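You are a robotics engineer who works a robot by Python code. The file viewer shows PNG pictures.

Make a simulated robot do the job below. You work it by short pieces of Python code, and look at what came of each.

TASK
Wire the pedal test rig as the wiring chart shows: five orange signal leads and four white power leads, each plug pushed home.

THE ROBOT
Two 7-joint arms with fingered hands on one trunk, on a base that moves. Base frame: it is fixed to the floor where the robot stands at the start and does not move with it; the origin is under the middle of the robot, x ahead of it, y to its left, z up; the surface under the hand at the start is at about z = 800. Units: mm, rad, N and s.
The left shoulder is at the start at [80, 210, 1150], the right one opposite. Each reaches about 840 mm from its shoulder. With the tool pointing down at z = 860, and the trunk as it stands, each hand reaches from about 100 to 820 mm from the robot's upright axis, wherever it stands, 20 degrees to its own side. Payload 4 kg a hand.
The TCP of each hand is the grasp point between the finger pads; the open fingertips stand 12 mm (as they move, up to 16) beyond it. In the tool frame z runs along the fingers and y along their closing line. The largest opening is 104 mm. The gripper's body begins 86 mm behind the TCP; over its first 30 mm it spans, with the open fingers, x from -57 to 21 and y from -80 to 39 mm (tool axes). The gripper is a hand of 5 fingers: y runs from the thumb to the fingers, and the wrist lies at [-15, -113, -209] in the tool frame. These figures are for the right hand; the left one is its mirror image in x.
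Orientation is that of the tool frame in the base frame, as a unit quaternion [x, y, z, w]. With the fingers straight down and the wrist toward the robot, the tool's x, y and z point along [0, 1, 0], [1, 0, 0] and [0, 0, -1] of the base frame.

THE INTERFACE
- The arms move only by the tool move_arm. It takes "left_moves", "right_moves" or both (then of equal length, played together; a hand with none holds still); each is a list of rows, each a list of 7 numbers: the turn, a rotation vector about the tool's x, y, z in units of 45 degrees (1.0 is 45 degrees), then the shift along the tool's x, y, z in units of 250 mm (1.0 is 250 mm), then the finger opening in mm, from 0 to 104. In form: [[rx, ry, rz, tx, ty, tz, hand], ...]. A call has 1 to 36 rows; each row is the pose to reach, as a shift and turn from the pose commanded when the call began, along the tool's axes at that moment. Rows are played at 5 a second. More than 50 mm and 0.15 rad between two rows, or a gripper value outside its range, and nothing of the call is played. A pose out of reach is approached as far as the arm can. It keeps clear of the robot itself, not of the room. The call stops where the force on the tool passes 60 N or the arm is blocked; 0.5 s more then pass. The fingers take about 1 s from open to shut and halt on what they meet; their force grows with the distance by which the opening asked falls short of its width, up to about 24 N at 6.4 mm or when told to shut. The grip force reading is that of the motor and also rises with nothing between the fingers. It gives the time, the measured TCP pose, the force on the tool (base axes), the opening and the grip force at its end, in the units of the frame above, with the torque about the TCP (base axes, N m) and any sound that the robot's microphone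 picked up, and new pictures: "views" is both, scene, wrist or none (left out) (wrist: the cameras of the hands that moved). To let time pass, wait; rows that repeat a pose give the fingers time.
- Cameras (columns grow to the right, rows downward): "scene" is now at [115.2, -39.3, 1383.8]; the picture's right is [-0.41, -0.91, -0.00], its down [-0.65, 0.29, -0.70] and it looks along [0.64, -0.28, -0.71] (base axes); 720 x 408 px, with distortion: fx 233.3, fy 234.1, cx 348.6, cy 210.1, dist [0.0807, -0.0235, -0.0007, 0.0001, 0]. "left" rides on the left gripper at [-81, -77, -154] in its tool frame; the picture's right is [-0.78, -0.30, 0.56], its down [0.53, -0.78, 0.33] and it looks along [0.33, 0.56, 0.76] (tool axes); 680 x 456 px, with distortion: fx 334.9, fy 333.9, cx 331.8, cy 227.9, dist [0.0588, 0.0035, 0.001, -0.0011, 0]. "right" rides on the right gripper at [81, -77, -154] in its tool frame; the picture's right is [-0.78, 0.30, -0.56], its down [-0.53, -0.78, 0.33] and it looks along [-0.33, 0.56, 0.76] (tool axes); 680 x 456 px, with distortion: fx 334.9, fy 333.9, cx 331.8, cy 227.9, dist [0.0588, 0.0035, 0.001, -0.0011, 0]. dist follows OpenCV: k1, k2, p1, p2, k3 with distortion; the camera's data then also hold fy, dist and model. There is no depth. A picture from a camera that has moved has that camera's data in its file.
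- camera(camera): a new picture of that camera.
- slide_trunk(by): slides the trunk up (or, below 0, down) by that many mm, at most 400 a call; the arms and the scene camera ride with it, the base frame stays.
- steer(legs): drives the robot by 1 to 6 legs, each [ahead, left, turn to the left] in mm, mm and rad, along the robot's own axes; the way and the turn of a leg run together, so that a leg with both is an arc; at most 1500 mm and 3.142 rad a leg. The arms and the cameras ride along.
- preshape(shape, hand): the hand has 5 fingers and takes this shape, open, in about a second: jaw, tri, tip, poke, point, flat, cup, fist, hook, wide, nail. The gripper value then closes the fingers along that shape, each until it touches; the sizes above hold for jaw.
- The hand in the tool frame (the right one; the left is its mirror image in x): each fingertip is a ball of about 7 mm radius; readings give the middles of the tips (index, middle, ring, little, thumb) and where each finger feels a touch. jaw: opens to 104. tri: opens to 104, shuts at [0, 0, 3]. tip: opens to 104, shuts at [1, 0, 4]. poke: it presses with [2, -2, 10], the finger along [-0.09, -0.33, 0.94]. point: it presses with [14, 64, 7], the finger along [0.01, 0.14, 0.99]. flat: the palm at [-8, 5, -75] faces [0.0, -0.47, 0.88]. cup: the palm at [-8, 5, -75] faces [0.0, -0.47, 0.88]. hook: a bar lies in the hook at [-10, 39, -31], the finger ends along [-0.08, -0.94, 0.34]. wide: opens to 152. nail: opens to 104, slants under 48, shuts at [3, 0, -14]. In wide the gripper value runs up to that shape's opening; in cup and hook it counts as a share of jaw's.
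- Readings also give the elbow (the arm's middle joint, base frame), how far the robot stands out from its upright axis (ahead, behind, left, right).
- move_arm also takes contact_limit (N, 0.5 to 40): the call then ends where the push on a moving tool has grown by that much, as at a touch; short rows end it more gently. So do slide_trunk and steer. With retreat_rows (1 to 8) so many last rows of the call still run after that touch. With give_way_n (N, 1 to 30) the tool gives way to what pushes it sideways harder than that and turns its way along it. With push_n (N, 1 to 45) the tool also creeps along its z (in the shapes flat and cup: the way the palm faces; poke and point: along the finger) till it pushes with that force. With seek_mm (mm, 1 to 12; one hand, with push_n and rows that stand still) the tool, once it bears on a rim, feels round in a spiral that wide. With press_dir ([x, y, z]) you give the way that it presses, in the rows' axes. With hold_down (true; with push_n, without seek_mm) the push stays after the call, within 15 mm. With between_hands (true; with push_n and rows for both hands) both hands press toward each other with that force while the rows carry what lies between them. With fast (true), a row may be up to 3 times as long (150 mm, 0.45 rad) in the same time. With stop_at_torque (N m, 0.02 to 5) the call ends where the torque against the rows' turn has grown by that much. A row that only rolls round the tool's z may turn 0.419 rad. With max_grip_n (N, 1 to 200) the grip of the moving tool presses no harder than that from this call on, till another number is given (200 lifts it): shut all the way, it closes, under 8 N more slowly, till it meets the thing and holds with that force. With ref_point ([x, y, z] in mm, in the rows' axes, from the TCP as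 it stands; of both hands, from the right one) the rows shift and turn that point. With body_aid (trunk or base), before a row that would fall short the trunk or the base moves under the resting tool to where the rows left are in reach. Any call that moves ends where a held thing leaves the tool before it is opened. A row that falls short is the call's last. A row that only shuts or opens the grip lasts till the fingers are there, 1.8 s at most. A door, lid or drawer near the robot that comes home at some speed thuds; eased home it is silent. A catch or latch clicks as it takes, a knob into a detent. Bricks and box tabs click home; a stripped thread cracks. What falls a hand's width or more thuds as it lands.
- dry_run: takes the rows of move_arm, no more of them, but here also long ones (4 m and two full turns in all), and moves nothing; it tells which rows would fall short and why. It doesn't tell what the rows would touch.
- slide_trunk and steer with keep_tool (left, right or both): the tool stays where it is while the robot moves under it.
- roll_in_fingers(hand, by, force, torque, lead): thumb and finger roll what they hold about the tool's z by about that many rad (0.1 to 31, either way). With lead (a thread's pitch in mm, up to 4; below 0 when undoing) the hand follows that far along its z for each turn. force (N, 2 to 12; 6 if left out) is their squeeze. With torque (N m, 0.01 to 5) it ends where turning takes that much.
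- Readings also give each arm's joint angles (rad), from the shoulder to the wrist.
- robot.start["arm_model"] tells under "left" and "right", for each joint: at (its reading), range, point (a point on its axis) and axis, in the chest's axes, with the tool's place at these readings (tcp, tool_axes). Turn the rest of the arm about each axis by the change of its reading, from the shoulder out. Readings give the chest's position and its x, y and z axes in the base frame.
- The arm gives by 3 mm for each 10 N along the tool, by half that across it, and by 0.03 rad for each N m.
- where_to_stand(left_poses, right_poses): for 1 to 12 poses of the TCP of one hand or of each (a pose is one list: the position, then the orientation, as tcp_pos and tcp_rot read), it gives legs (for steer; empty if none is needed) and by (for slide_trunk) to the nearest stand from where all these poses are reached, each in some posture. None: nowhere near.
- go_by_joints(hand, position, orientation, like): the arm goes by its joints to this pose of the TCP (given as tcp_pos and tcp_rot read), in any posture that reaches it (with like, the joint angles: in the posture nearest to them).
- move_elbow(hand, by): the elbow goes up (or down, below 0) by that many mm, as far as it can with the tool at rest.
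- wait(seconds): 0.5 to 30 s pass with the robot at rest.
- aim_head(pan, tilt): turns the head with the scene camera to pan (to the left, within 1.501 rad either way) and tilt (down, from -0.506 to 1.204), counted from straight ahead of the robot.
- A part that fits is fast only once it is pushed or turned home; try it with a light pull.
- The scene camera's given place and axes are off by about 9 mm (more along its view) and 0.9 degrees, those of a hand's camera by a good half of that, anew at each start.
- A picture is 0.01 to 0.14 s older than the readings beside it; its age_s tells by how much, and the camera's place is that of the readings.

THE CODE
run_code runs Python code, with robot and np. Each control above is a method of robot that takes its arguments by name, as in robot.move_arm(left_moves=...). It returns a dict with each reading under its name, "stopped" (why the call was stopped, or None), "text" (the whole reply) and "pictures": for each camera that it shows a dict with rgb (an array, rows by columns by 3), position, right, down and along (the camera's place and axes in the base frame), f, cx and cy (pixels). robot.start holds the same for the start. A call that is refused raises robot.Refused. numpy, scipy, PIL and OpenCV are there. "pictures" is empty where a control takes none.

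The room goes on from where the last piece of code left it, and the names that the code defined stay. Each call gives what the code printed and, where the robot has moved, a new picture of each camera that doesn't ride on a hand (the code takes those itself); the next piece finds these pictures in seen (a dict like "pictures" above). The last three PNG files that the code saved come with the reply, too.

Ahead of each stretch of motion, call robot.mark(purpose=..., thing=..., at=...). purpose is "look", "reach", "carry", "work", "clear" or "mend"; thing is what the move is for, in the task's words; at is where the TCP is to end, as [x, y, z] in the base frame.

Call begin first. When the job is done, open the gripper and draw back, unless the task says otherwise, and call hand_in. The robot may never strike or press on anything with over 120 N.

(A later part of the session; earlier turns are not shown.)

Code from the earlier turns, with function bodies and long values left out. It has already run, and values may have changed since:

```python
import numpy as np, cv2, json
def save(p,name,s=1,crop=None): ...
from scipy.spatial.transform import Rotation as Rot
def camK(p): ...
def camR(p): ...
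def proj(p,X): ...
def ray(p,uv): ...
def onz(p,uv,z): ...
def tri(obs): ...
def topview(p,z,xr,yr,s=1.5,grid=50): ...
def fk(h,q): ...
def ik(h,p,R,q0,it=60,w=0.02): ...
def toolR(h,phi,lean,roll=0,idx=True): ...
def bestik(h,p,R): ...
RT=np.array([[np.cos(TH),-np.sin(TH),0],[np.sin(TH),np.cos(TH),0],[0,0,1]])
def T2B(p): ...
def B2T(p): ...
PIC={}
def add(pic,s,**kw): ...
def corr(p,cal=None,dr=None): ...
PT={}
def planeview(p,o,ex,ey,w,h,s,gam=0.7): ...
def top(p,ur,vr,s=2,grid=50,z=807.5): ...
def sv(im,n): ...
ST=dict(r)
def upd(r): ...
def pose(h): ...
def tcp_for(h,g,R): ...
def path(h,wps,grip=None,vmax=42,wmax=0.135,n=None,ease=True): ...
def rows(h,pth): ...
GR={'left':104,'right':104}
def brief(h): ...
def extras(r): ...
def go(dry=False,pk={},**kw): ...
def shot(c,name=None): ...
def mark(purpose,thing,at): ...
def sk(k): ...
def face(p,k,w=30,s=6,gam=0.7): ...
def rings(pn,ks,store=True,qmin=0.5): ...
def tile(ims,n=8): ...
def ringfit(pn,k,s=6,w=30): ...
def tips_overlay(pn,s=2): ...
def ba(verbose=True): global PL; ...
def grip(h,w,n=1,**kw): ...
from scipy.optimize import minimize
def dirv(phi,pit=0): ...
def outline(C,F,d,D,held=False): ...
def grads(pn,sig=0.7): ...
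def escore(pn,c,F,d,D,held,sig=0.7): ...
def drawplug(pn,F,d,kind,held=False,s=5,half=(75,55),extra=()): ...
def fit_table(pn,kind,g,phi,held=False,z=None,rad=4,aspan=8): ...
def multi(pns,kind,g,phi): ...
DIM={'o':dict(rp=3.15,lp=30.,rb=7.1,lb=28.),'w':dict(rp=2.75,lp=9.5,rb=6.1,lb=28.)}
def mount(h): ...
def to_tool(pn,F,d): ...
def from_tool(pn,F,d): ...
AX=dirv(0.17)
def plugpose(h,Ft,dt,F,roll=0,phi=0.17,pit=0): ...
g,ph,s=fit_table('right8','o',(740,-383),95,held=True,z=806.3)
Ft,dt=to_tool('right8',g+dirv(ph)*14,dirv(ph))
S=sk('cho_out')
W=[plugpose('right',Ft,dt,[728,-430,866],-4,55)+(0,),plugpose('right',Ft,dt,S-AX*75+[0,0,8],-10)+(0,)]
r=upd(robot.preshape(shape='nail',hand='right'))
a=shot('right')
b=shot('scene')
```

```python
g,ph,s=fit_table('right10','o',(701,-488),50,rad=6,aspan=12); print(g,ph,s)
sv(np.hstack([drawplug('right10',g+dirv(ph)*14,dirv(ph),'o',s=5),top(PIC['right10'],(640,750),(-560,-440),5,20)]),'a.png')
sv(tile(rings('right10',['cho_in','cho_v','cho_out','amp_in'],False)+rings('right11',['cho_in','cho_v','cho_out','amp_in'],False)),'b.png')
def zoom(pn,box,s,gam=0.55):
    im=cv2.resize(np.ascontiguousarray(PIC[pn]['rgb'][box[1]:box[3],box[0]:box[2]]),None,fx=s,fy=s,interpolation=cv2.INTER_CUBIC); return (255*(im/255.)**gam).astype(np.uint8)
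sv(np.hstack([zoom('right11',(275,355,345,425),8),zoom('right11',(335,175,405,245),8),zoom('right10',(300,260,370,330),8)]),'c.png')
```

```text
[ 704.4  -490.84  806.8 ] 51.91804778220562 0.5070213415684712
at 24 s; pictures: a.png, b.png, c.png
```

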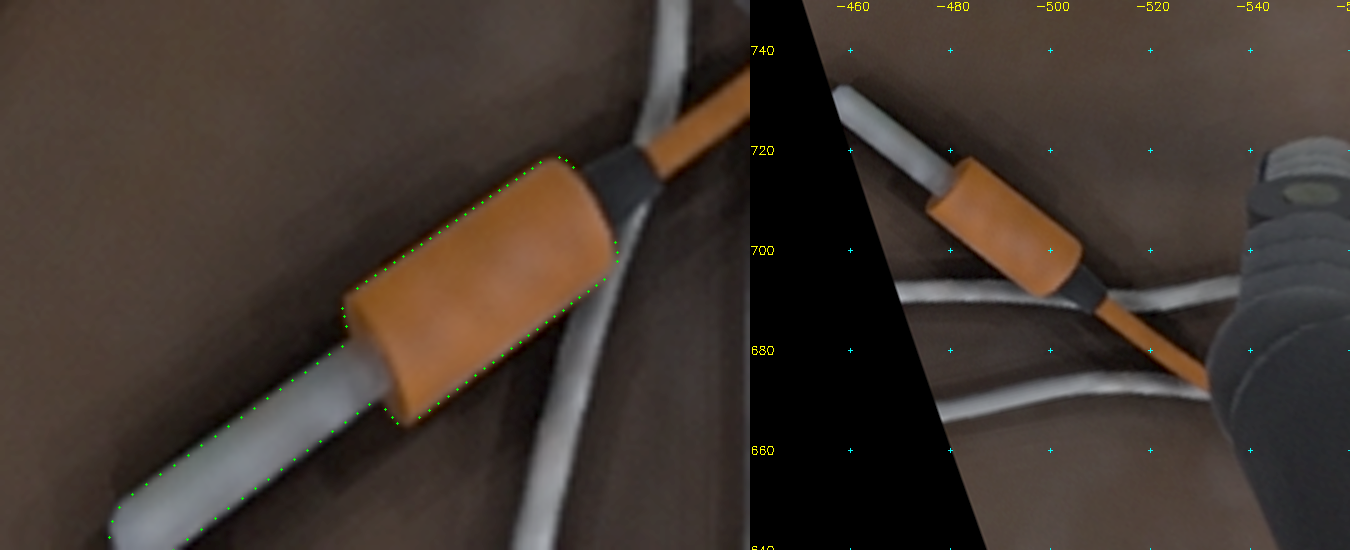

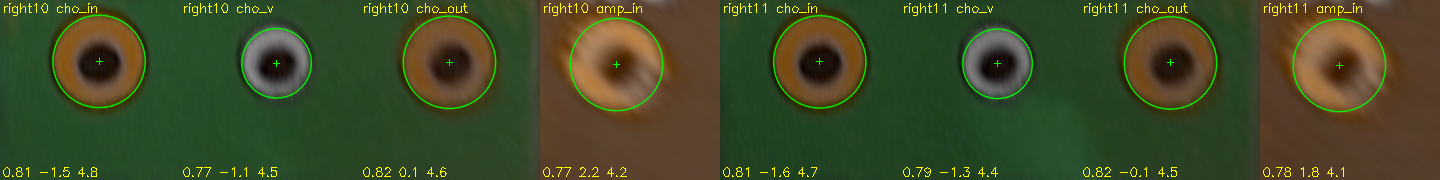

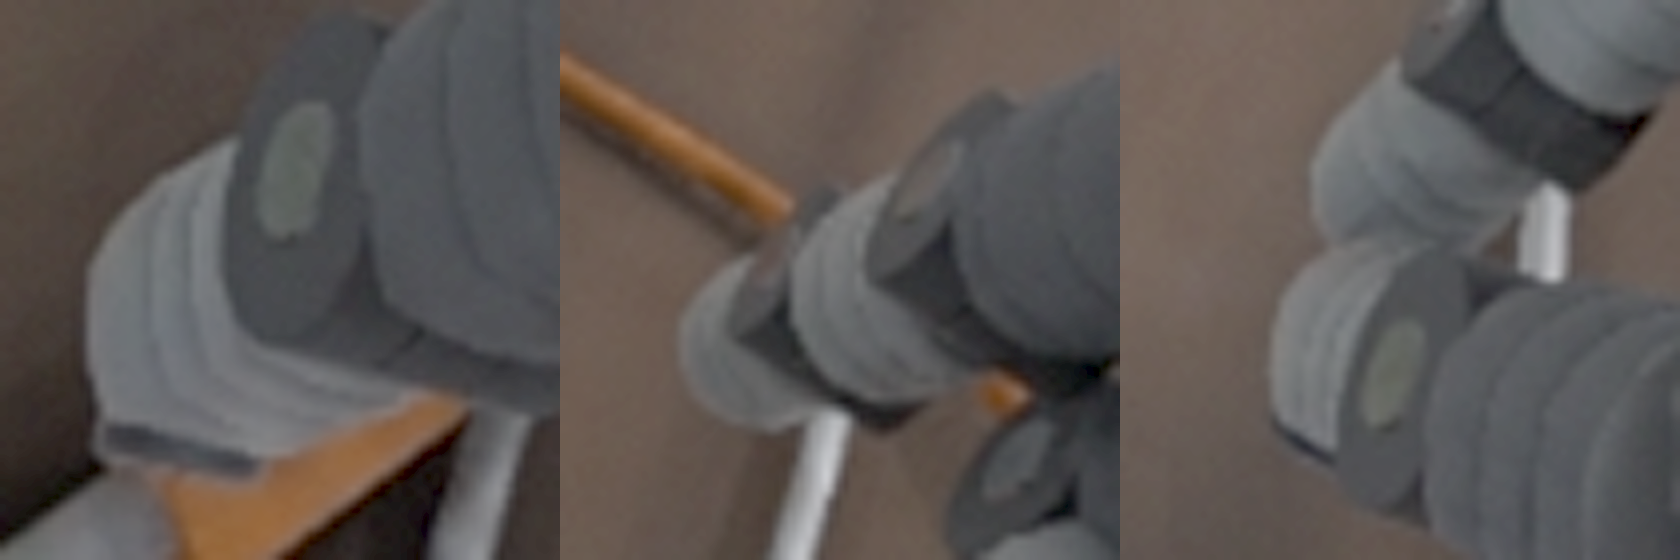

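```python
rings('right11',['cho_in','cho_v','cho_out','amp_in']); rings('right7',['bat9','bat12','bat15','bat18','echo_in','echo_v']); rings('right5',['bat9','bat12','bat15','bat18','echo_in','echo_v'])
gO,phO=g,ph
Rg=toolR('right',phO,0)
GR['right']=96
go(right=[(gO+dirv(phO)*14+[0,0,38],Rg,24)])
print(ST['right_fingertips'])
a=shot('right');print(a); sv(zoom(a,(230,170,470,400),4,0.6),'r.png')
b=shot('scene'); sv(zoom(b,(310,170,430,260),8,0.6),'s.png')
ba()
```

```text
right t 28.5 G [ 713.27 -481.4   841.6 ] F [ 0.27  0.16 -0.7 ] M [ 0.   -0.01 -0.01] w 27.6 gf 7.2 q [0.728, 0.555, -0.927, 1.435, -0.054, -1.351, 0.887] stop None
   >> right joints allow a turn about the tool's z of: [1.92, -2.443]
[[1.4, 18.7, -13.5], [-8.3, -4.4, -47.1], [-25.5, -6.6, -55.0], [-35.7, -8.2, -60.8], [2.5, -21.9, -14.3]]
right13
scene [-0.21  0.24  0.02] [ 1.8   0.95 -0.15]
left [ 0.08 -0.31 -0.22] [-5.68  2.22 10.72]
right [ 0.71 -0.03  0.35] [-3.63 -3.21 -1.69]
drift [-1.81  1.5 ] -0.022623480362777153 plane 803.5661211101961 -0.24706092416290243 839.5150835189373 tips [array([-1.33, -1.54]), array([ 0.52, -1.15]), array([-3.  , -0.46]), array([-4.53,  3.1 ])]
amp_in [ 805.32 -645.67  839.53] [0.23 1.14 0.13]
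bat12 [ 803.43 -189.82  839.4 ] [0.1  0.08 0.35 2.52 1.38]
bat15 [ 803.43 -229.97  839.59] [0.15 0.15 0.32 2.55 1.21]
bat18 [ 803.44 -269.91  839.72] [0.33 0.13 0.16 0.29 2.69 1.1 ]
bat9 [ 803.47 -149.7   839.1 ] [0.35 0.08 0.7  0.42 2.61 1.53]
boost_in [802.1  121.3  839.52] [0.12 0.34 0.62 0.02 0.39]
boost_out [802.37  61.14 839.53] [0.26 0.42 0.06 0.69]
boost_v [802.3   91.21 839.54] [0.1  0.02]
cho_in [ 804.95 -480.1   839.57] [0.27 0.2  0.16 0.14 0.14]
cho_out [ 805.06 -540.35  839.57] [0.63 0.2  0.28 0.44 0.05]
cho_v [ 804.99 -510.26  839.59] [0.24 0.1 ]
echo_in [ 804.08 -349.77  839.58] [0.41 0.58 0.16 0.27 0.5  0.29 0.35 2.76 1.03]
echo_out [ 804.39 -409.89  839.58] [0.59 0.38 0.22 0.74 0.51]
echo_v [ 804.21 -379.88  839.61] [0.49 0.21 0.37 2.75 1.08]
fuzz_in [802.68  -8.53 839.52] [0.03 0.22 0.14]
fuzz_out [802.98 -69.55 838.95] [0.66 0.11 0.1  0.45 0.25]
fuzz_v [802.84 -38.63 839.53] [0.04]
tone_out [801.74 216.1  839.53] [0.24 0.04 0.34]
at 28 s; pictures: scene, r.png, s.png
```

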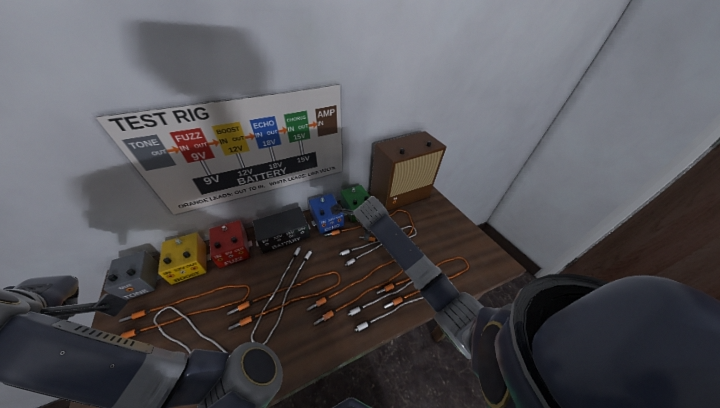

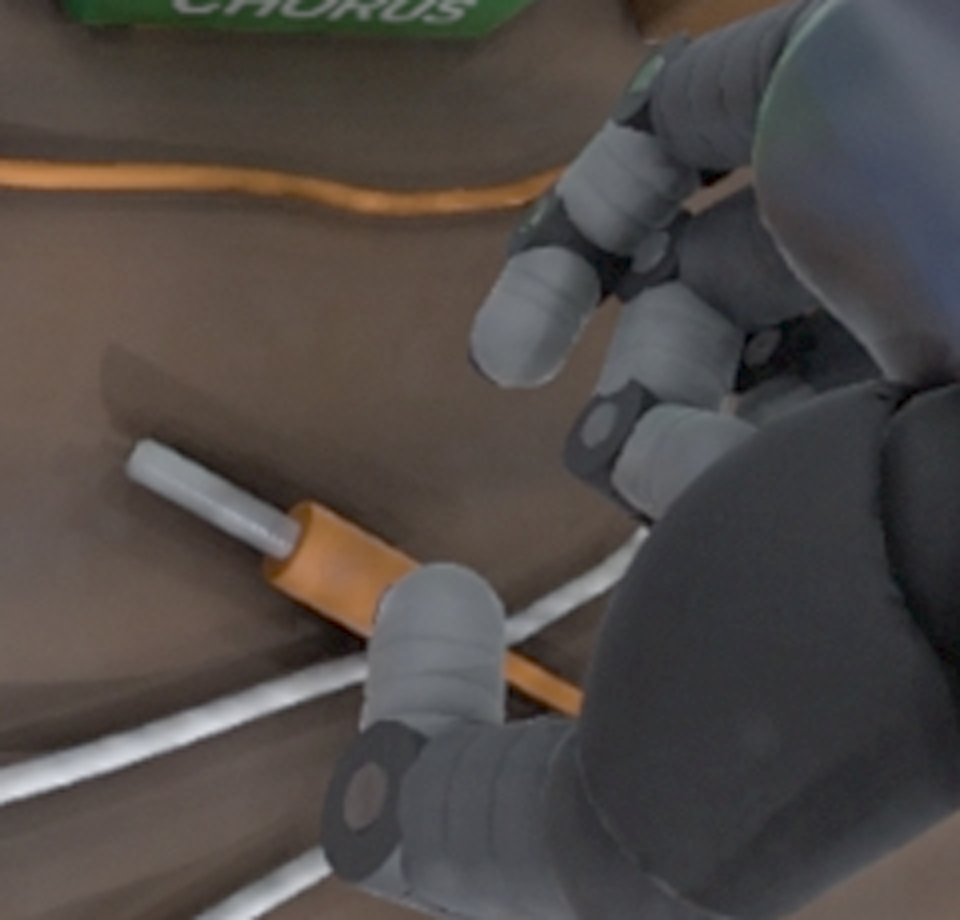

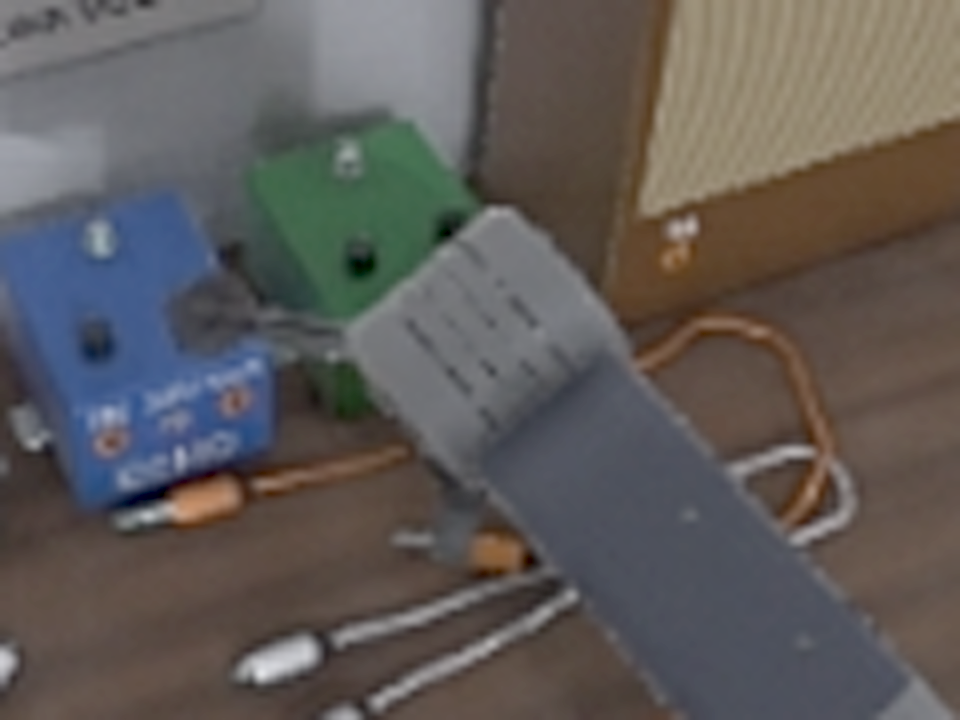

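```python
G={'right':np.array([2.2,-1.5,-14.]),'left':np.array([-2.2,-1.5,-14.])}
gO,phO,s=fit_table('right13','o',gO[:2],phO,held=True,rad=2,aspan=4); print(gO,phO,s)
Rg=toolR('right',phO,0); d=dirv(phO); yy=Rg[:,1]
gq=np.array([gO[0],gO[1],0])+yy*2
go(right=[(tcp_for('right',gq+d*16+[0,0,825],Rg),Rg,24),(tcp_for('right',gq+d*15+[0,0,812.5],Rg),Rg,24),(tcp_for('right',gq+d*1+[0,0,811.5],Rg),Rg,24)],pk=dict(vmax=9),contact_limit=6)
print(ST['right_fingertips'])
a=shot('right');print(a); sv(zoom(a,(230,170,470,400),4,0.6),'r.png')
```

```text
[ 702.08 -490.49  806.8 ] 52.0293729315462 0.5162637197191157
right t 31.4 G [ 705.66 -491.02  811.9 ] F [ 0.31 -0.96 -0.5 ] M [-0.    0.02 -0.03] w 24.3 gf 0.1 q [0.791, 0.489, -0.962, 1.351, -0.087, -1.199, 0.878] stop None
   >> right joints allow a turn about the tool's z of: [1.745, -2.269]
[[2.2, 18.5, -13.6], [-8.6, -3.9, -46.8], [-24.4, -6.9, -56.2], [-35.7, -8.2, -60.8], [2.3, -20.1, -15.2]]
right15
at 31 s; pictures: scene, r.png
```

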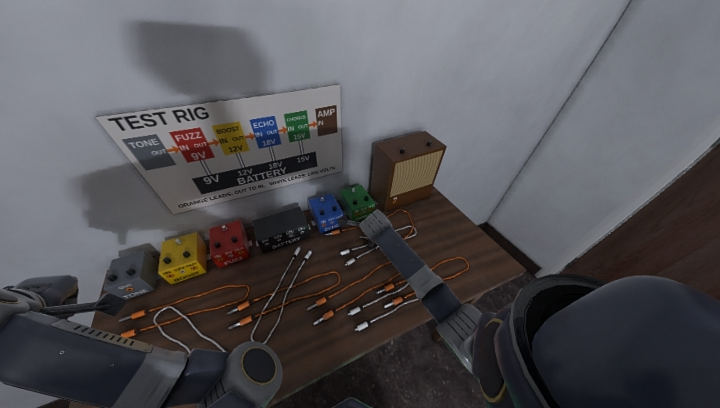

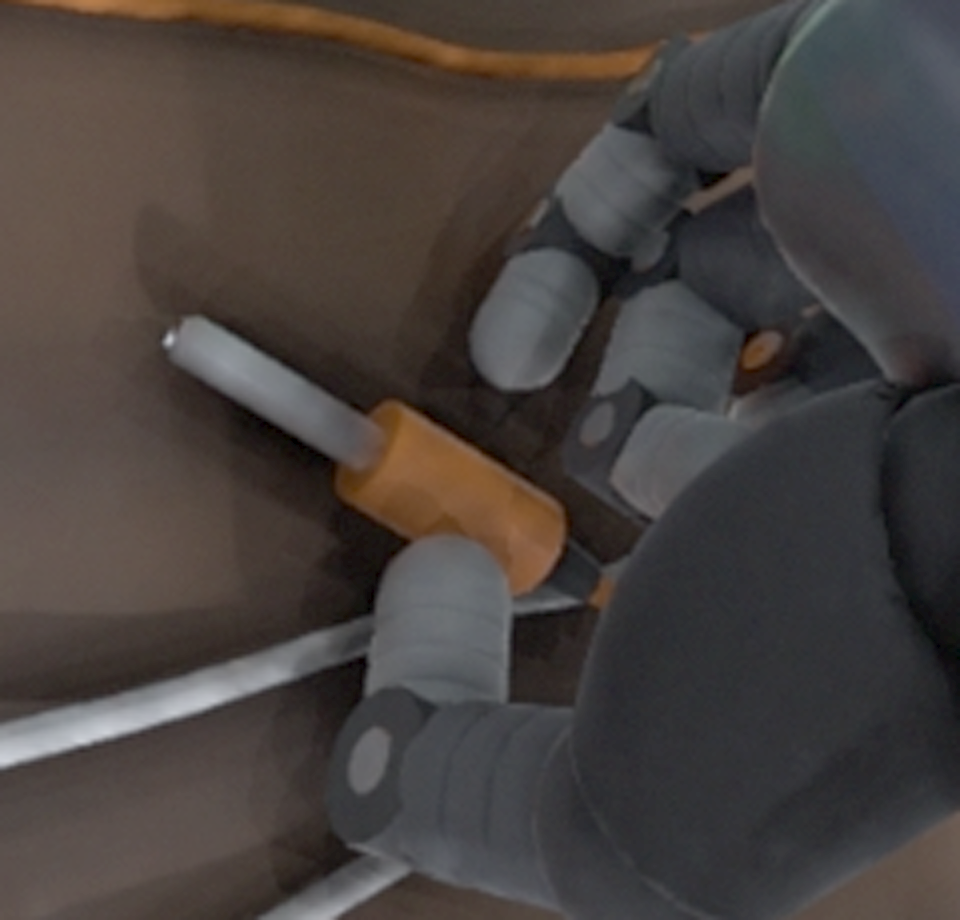

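```python
grip('right',24,3,push_n=3)
a=shot('right');print(a); sv(zoom(a,(230,170,470,400),4,0.6),'r.png')
```

```text
right t 32.5 G [ 705.86 -490.24  809.5 ] F [-0.67  1.19  3.8 ] M [ 0.07  0.06 -0.01] w 24.3 gf 0.1 q [0.787, 0.487, -0.96, 1.342, -0.089, -1.19, 0.881] stop None
   >> left_mean force: [0.01, 0.04, -0.11] | right_mean force: [-0.14, -0.25, 1.27] | right joints allow a turn about the tool's z of: [1.745, -2.269]
   tips [[2.2, 18.5, -13.6], [2.3, -20.1, -15.2]]
right16
at 33 s; pictures: scene, r.png
```

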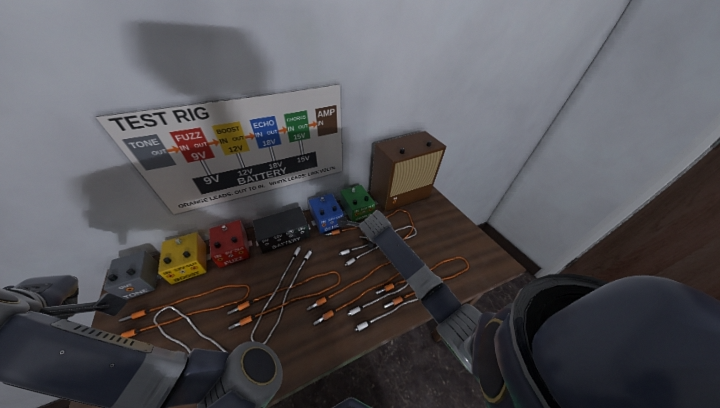

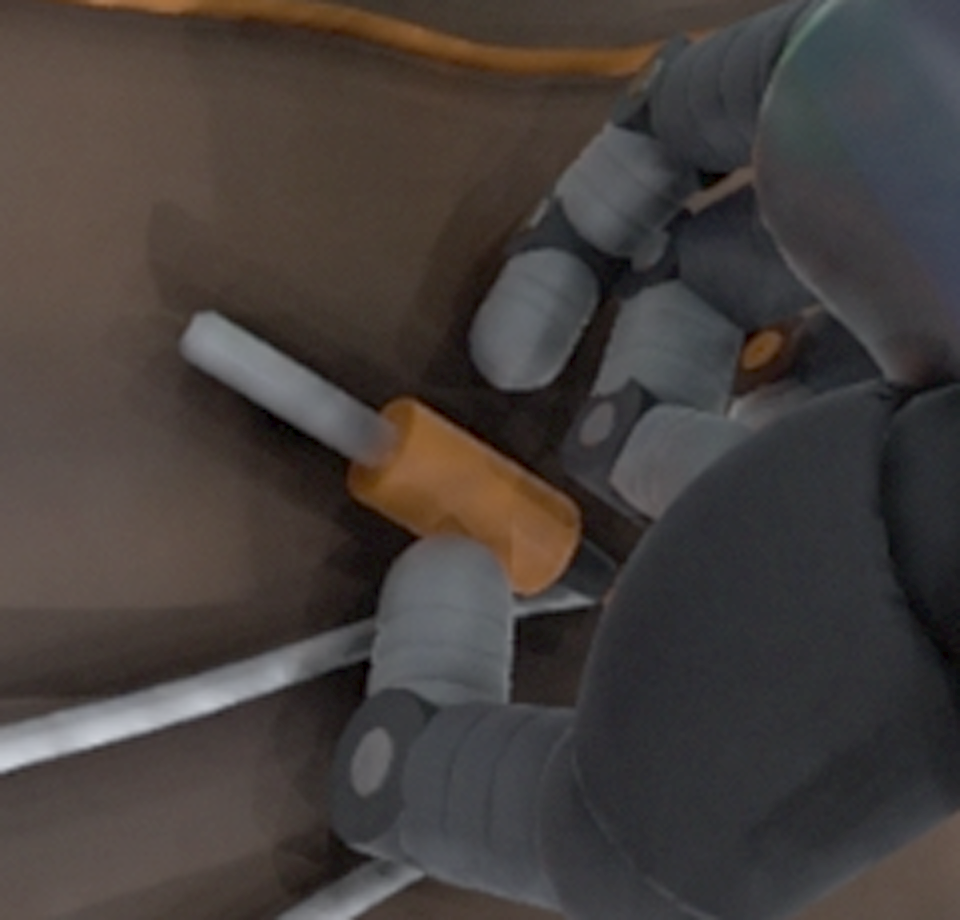

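```python
p0,R0=pose('right')
go(right=[(p0+d*4+[0,0,2.5],R0,24),(p0+d*16+[0,0,2],R0,24),(p0+d*17+[0,0,-6],R0,24)],pk=dict(vmax=4),contact_limit=3)
a=shot('right');print(a); sv(zoom(a,(230,170,470,400),4,0.6),'r.png')
```

```text
right t 35.0 G [ 715.86 -477.22  808.4 ] F [ 0.73 -0.05 -0.2 ] M [ 0.   -0.02  0.01] w 23.3 gf 0.2 q [0.721, 0.515, -0.949, 1.302, -0.093, -1.197, 0.929] stop stopped in row 9 (right hand): the force on the tool changed by as much as was asked; the commanded pose now lies on the row's line, as far along as the tool got
   >> right joints allow a turn about the tool's z of: [1.571, -2.269] | stopped in row 9 (right hand): the force on the tool changed by as much as was asked; the commanded pose now lies on the row's line, as far along as the tool got
right17
at 35 s; pictures: scene, r.png
```

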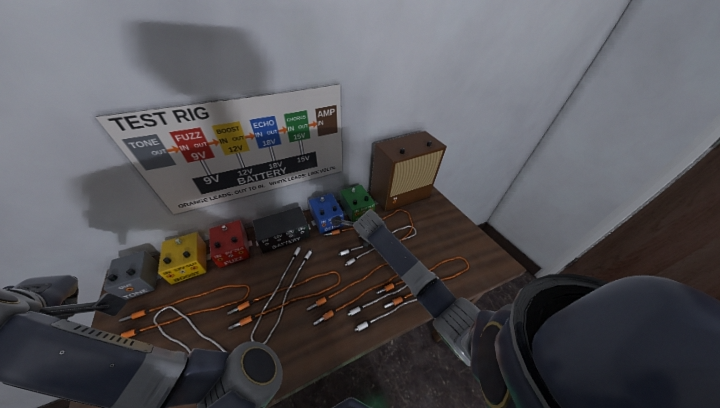

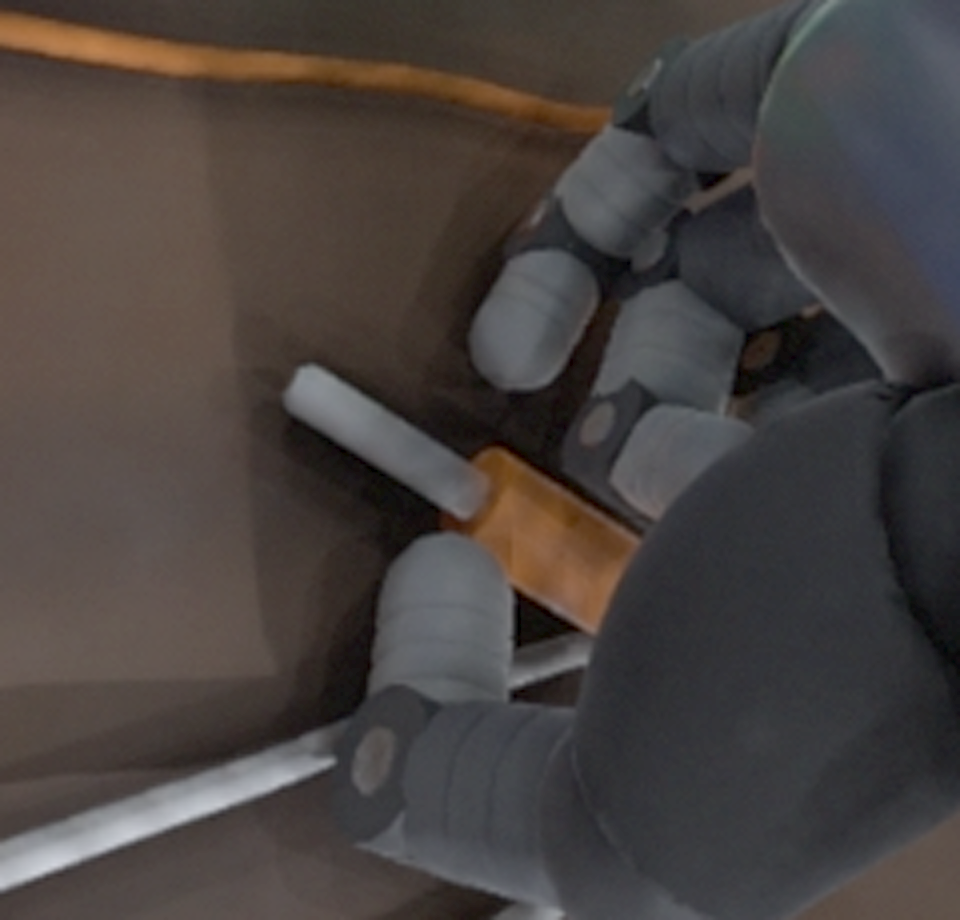

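```python
p0,R0=pose('right')
go(right=[(p0-d*14.5,R0,24)],pk=dict(vmax=5))
a=shot('right');print(a); im1=zoom(a,(270,190,430,370),4,0.6)
grip('right',0,3,push_n=3,max_grip_n=8)
a=shot('right');print(a); sv(np.hstack([im1,zoom(a,(270,190,430,370),4,0.6)]),'r.png')
```

```text
right t 36.6 G [ 707.48 -488.26  808.2 ] F [-0.25  0.66  0.3 ] M [ 0.    0.03 -0.02] w 24.2 gf 0.2 q [0.771, 0.487, -0.948, 1.333, -0.096, -1.189, 0.885] stop None
   >> right joints allow a turn about the tool's z of: [1.745, -2.269]
right18
right t 38.7 G [ 707.22 -490.98  805.6 ] F [-0.4 -0.5  3.3] M [-0.01 -0.03 -0.02] w 8.5 gf 8.1 q [0.773, 0.483, -0.948, 1.332, -0.099, -1.182, 0.885] stop None
   >> left_mean force: [0.14, 0.05, 0.17] | right_mean force: [-0.4, -0.23, 3.19] | right_touch: [[4.3, 7.6, -12.0], -, -, -, [3.3, -8.5, -15.0]] | right joints allow a turn about the tool's z of: [1.745, -2.269]
   tips [[2.2, 9.8, -14.3], [3.7, -12.9, -16.5]]
right19
at 39 s; pictures: scene, r.png
```

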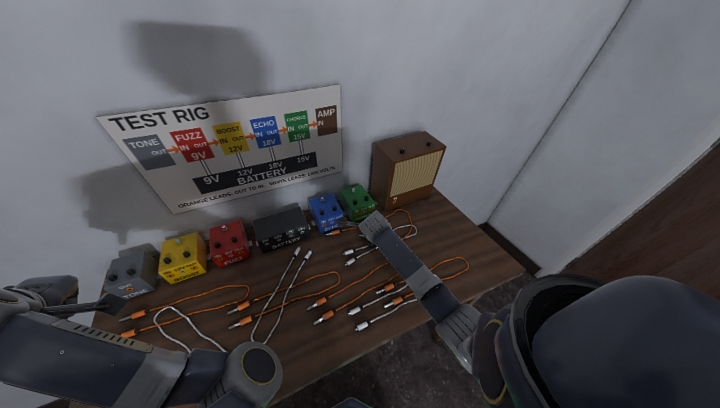

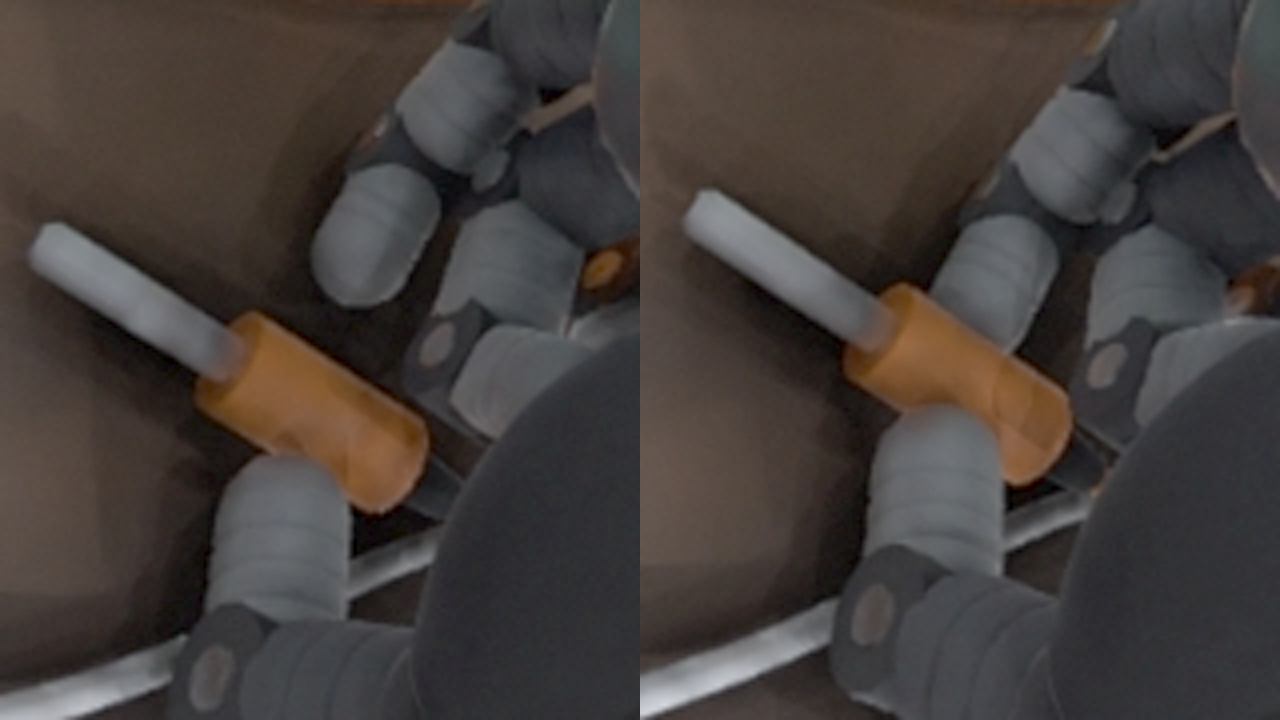

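```python
grip('right',0,2,push_n=3,max_grip_n=200)
a=shot('right');print(a); im1=zoom(a,(270,190,430,370),4,0.6); A1=a
p0,R0=pose('right')
mark("carry","orange signal lead, first plug to Chorus OUT",[785,-540,826])
go(right=[(p0+[0,0,34],R0,0)],pk=dict(vmax=8)); print(ST['right_fingertips'])
a=shot('right');print(a); sv(np.hstack([im1,zoom(a,(270,190,430,370),4,0.6)]),'r.png')
```

```text
right t 39.5 G [ 707.46 -491.13  805.4 ] F [ 0.66 -0.68  2.8 ] M [-0.01 -0.02 -0.02] w 7.9 gf 23.7 q [0.773, 0.485, -0.948, 1.33, -0.099, -1.182, 0.885] stop None
   >> left_mean force: [0.28, 0.14, -0.16] | right_mean force: [0.19, -0.85, 2.45] | right_touch: [[4.0, 6.8, -13.9], -, -, -, [1.8, -8.8, -16.1]] | right joints allow a turn about the tool's z of: [1.745, -2.269]
   tips [[4.0, 10.0, -14.5], [2.2, -13.2, -16.0]]
right20
right t 41.2 G [ 706.96 -488.68  840.2 ] F [-0.41  0.01 -0.1 ] M [-0.02 -0.   -0.01] w 7.0 gf 23.6 q [0.77, 0.51, -0.925, 1.417, -0.07, -1.285, 0.85] stop None
   >> right_touch: [[3.6, 5.9, -14.3], -, -, -, [1.9, -8.0, -16.1]] | right joints allow a turn about the tool's z of: [1.92, -2.443]
[[2.3, 9.3, -14.2], [-8.2, -1.7, -58.8], [-24.6, -4.2, -66.3], [-37.1, -5.2, -69.5], [2.2, -13.2, -16.0]]
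right21
at 41 s; pictures: scene, r.png
```

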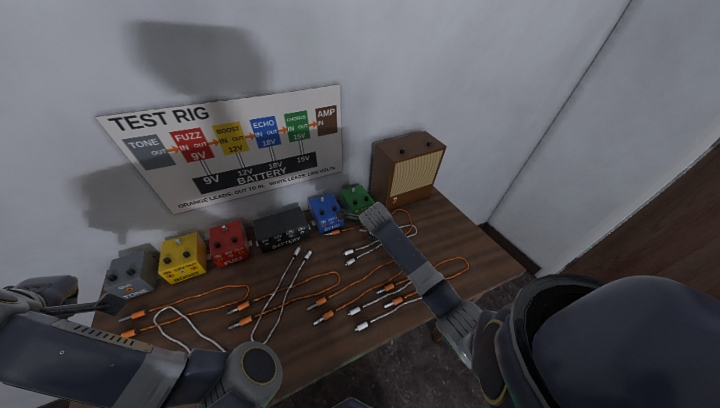

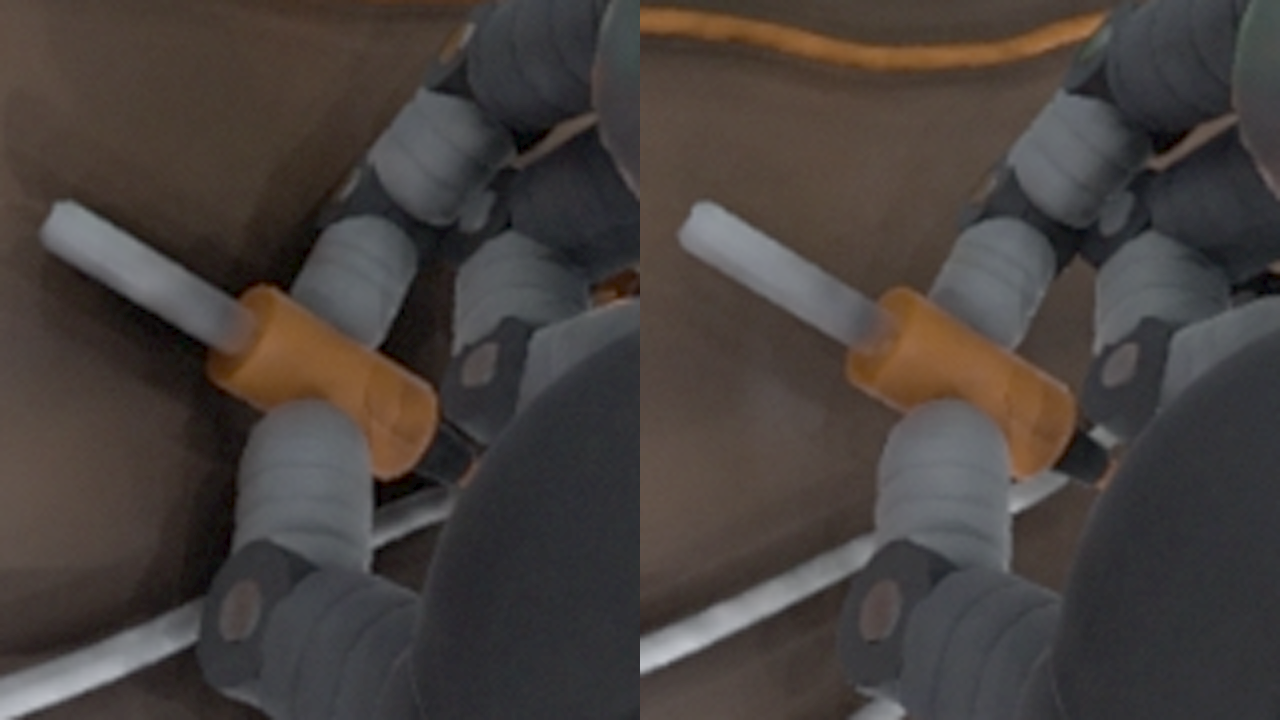

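```python
def fit_hand(pn,kind,x0=None,zt=-15.2,free=(0,1,3),sg=1):
    """x: front centre in the tool frame (3), yaw, pitch (deg)"""
    c=corr(PIC[pn]);D=DIM[kind]; h=PIC[pn]['cam']; Rm,tm=mount(h); Rc=camR(c)
    M=RT.T@Rc.T@Rm.T; o=B2T(c['position'])-M@tm
    def un(x):
        d=dirv(x[3],x[4])*np.array([sg,1,1]); return x[:3],d
    def full(y,b): x=b.copy(); x[list(free)]=y; return x
    def f(y,b,sig): F,d=un(full(y,b)); return -escore(pn,c,M@F+o,M@d,D,'hand',sig)
    if x0 is None:
        st=[np.array([sg*(2+a),-1.5+b,zt,e,0.]) for a in np.arange(6,23,2) for b in (-3,-1.5,0,1.5,3) for e in (-9,-6,-3,0,3,6,9)]
    else: st=[np.array(x0,float)+np.array([a,b,0,e,0]) for a in(-1,0,1) for b in(-1,0,1) for e in(-2,0,2)]
    sc=[f(x[list(free)],x,1.2) for x in st]; best=None
    for i in np.argsort(sc)[:4]:
        b=st[i]; y=b[list(free)]; r=minimize(f,y,args=(b,0.7),method='Nelder-Mead',options=dict(initial_simplex=np.vstack([y,y+np.diag(np.array([.7,.7,1.5,1.5,3])[list(free)])]),xatol=.02,fatol=1e-5))
        if best is None or r.fun<best[0]: best=(r.fun,full(r.x,b))
    x=best[1]; F,d=un(x)
    return x,F,d,-best[0],drawplug(pn,M@F+o,M@d,kind,'hand',s=5,half=(70,55))
_outline=outline
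def outline(C,F,d,D,held=False):
    a,b=_outline(C,F,d,D,bool(held))
    if held=='hand':   # add the rear end of the body, which shows behind the fingers
        A=F-d*D['lb']; v=A-C; vp=v-d*(v@d); vp/=np.linalg.norm(vp); n=np.cross(d,vp); k=1 if -(v@d)<0 else -1
        q=np.array([A+D['rb']*(k*vp*np.cos(t)+n*np.sin(t)) for t in np.linspace(-1,1,7)]); a=np.r_[a,q]; b=np.r_[b,q-d]
    return a,b
ims=[]
for pn in (A1,a):
    x,Ft,dt,s,im=fit_hand(pn,'o'); print(pn,x,s); ims.append(im)
    x2,_,_,s2,im=fit_hand(pn,'o',x,free=(0,1,2,3)); print('   free z',x2,s2)
    x2,_,_,s2,im=fit_hand(pn,'o',x,free=(0,1,2,3,4)); print('   free all',x2,s2); ims.append(im)
print('on table',fit_table(A1,'o',(706,-491),52,held=True), from_tool(A1,Ft,dt))
sv(tile(ims,2),'a.png')
```

```text
right20 [ 15.91  -1.16 -15.2   -1.32   0.  ] 0.46952895598858874
   free z [ 14.59   0.17 -12.7   -1.26   0.  ] 0.48406670620420894
   free all [ 15.22  -0.61 -14.02  -1.85  -1.53] 0.4853174432174443
right21 [ 16.13  -1.44 -15.2   -1.2    0.  ] 0.3898648353887594
   free z [ 14.73  -0.06 -12.47  -0.85   0.  ] 0.40485220667920235
   free all [ 15.39  -0.89 -14.12  -2.28  -2.11] 0.4062654981971866
on table (array([ 708.67, -490.36,  806.8 ]), np.float64(53.35715779397026), np.float64(0.4876643978411563)) (array([ 717.07, -477.97,  807.58]), array([ 0.6,  0.8, -0. ]))
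at 41 s; pictures: a.png
```

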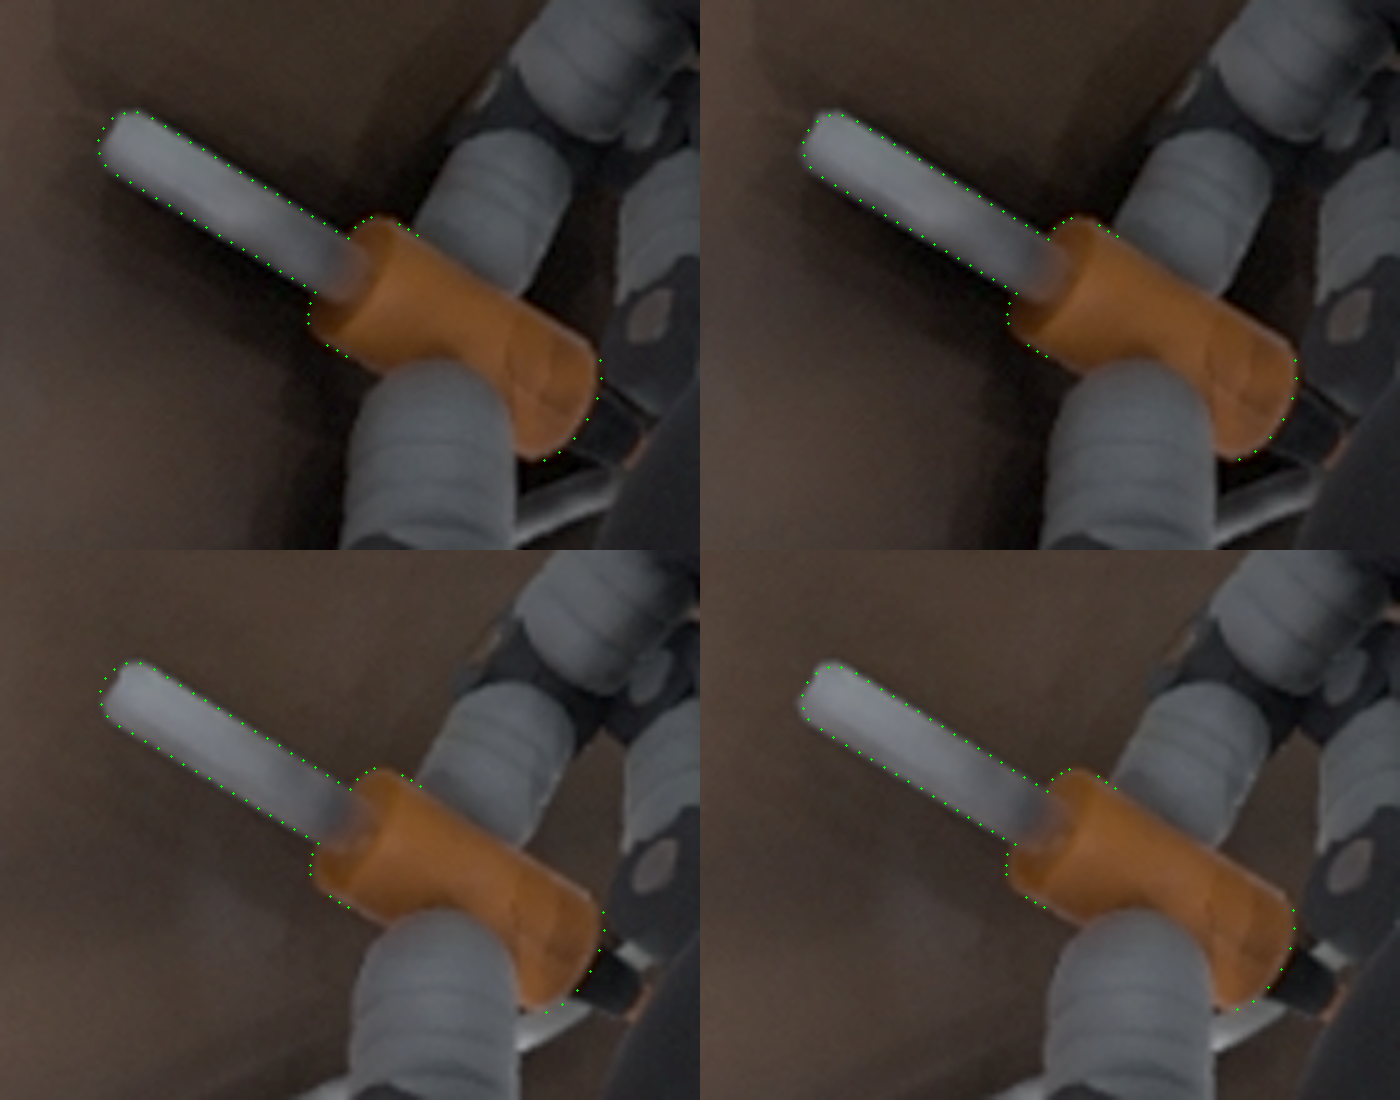

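```python
xh,Ft,dt,s,im=fit_hand(a,'o')
S=sk('cho_out'); AX=dirv(0.22)
go(right=[plugpose('right',Ft,dt,S-AX*118+[0,0,4],0)+(0,)],pk=dict(wmax=0.11,vmax=20))
a=shot('right');print(a); save(PIC[a],'r.png',2)
x,Ft,dt,s,im=fit_hand(a,'o',xh); print(x,s); sv(im,'a.png')
sv(tile(rings(a,['cho_in','cho_v','cho_out','amp_in'],False),4),'b.png')
```

```text
right t 43.7 G [ 673.44 -542.49  841.7 ] F [-0.99  0.3   0.2 ] M [-0.01  0.01  0.04] w 7.0 gf 23.5 q [0.538, 0.621, -0.721, 1.201, -0.253, -1.751, 1.623] stop None
   >> right_touch: [[2.4, 6.3, -14.2], -, -, -, [2.2, -8.4, -15.7]] | right joints allow a turn about the tool's z of: [1.396, -3.665]
right22
[ 16.11  -1.23 -15.2   -2.11   0.  ] 0.360250942689278
code12:17: RuntimeWarning: invalid value encountered in divide
  sc=num/(den+1e-3)*np.sqrt(num/num.max())
code12:18: RuntimeWarning: invalid value encountered in divide
  iy,ix=np.unravel_index(sc.argmax(),sc.shape); q=float((num/den)[iy,ix])
at 44 s; pictures: scene, r.png, a.png, b.png
```

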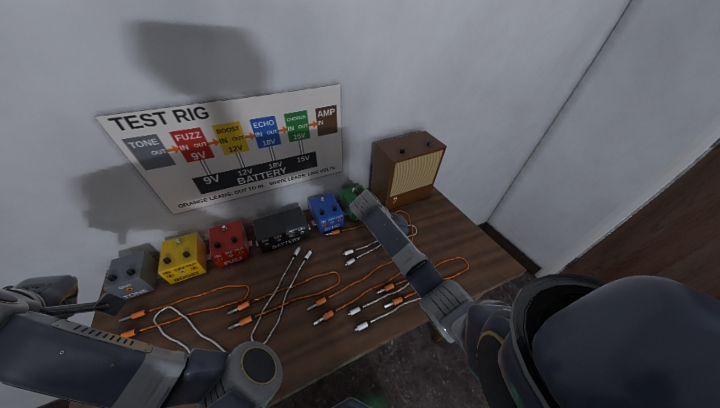

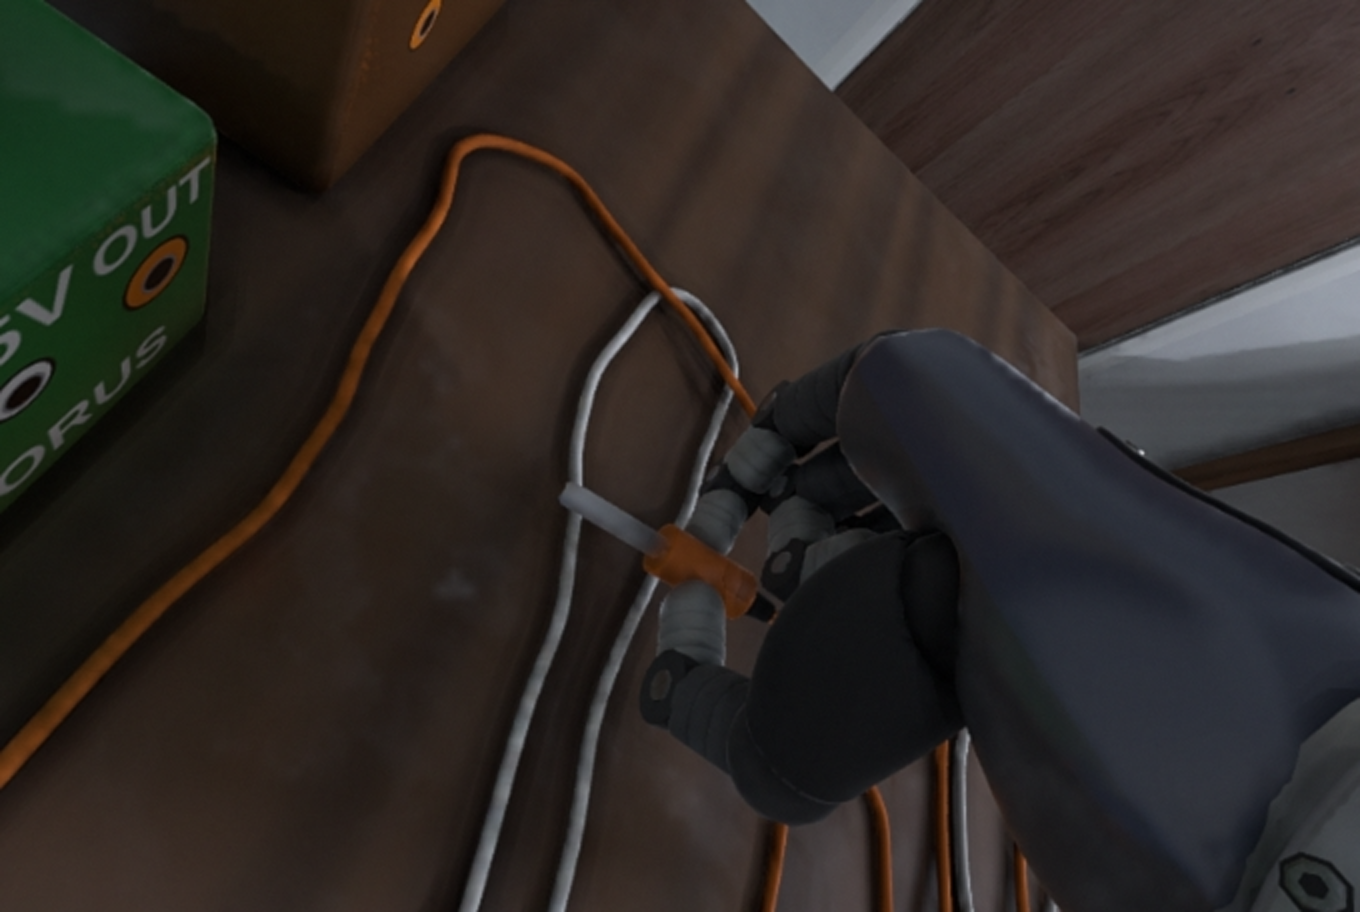

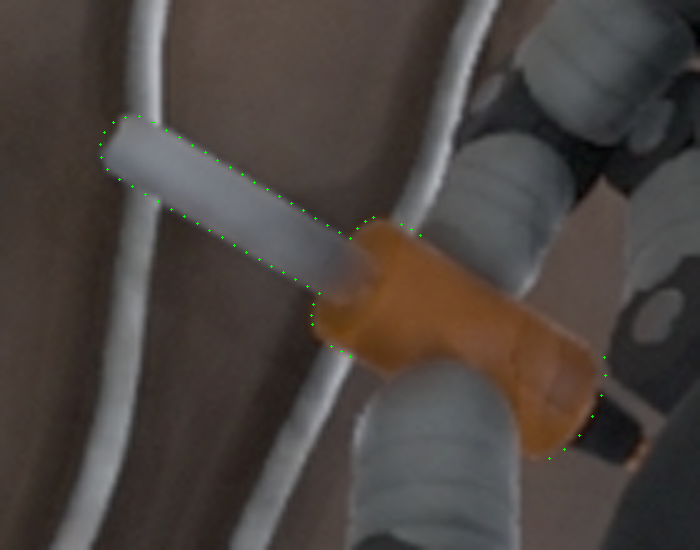

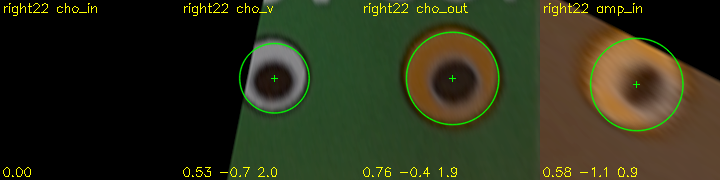

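```python
S=sk('cho_out')+[0,-0.2,0.5]
go(right=[plugpose('right',Ft,dt,S-AX*70,0)+(0,),plugpose('right',Ft,dt,S-AX*36,0)+(0,)],pk=dict(vmax=25))
a=shot('right'); x,Ft2,dt2,s,im=fit_hand(a,'o',x); print(a,x,s); save(PIC[a],'r.png',2)
def where(h,Ft,dt):
    p,R=pose(h); F=p+R@Ft; d=R@dt; return F,np.degrees(np.arctan2(d[1],d[0])),np.degrees(np.arcsin(d[2]))
print(where('right',Ft2,dt2),S)
```

```text
right t 45.3 G [ 757.12 -539.65  838.7 ] F [-0.22  0.06  0.3 ] M [-0.   -0.03  0.03] w 6.9 gf 24.3 q [0.307, 0.897, -0.632, 0.7, -0.162, -1.585, 1.712] stop None
   >> right_touch: [[3.3, 5.9, -14.7], -, -, -, [2.0, -9.0, -16.0]] | right joints allow a turn about the tool's z of: [0.349, -2.793]
right23 [ 16.37  -1.5  -15.2   -1.74   0.  ] 0.2847918356069837
(array([ 771.28, -540.15,  839.93]), np.float64(-0.3098522864381576), np.float64(0.12487469416237708)) [ 805.06 -540.55  840.07]
at 45 s; pictures: scene, r.png
```

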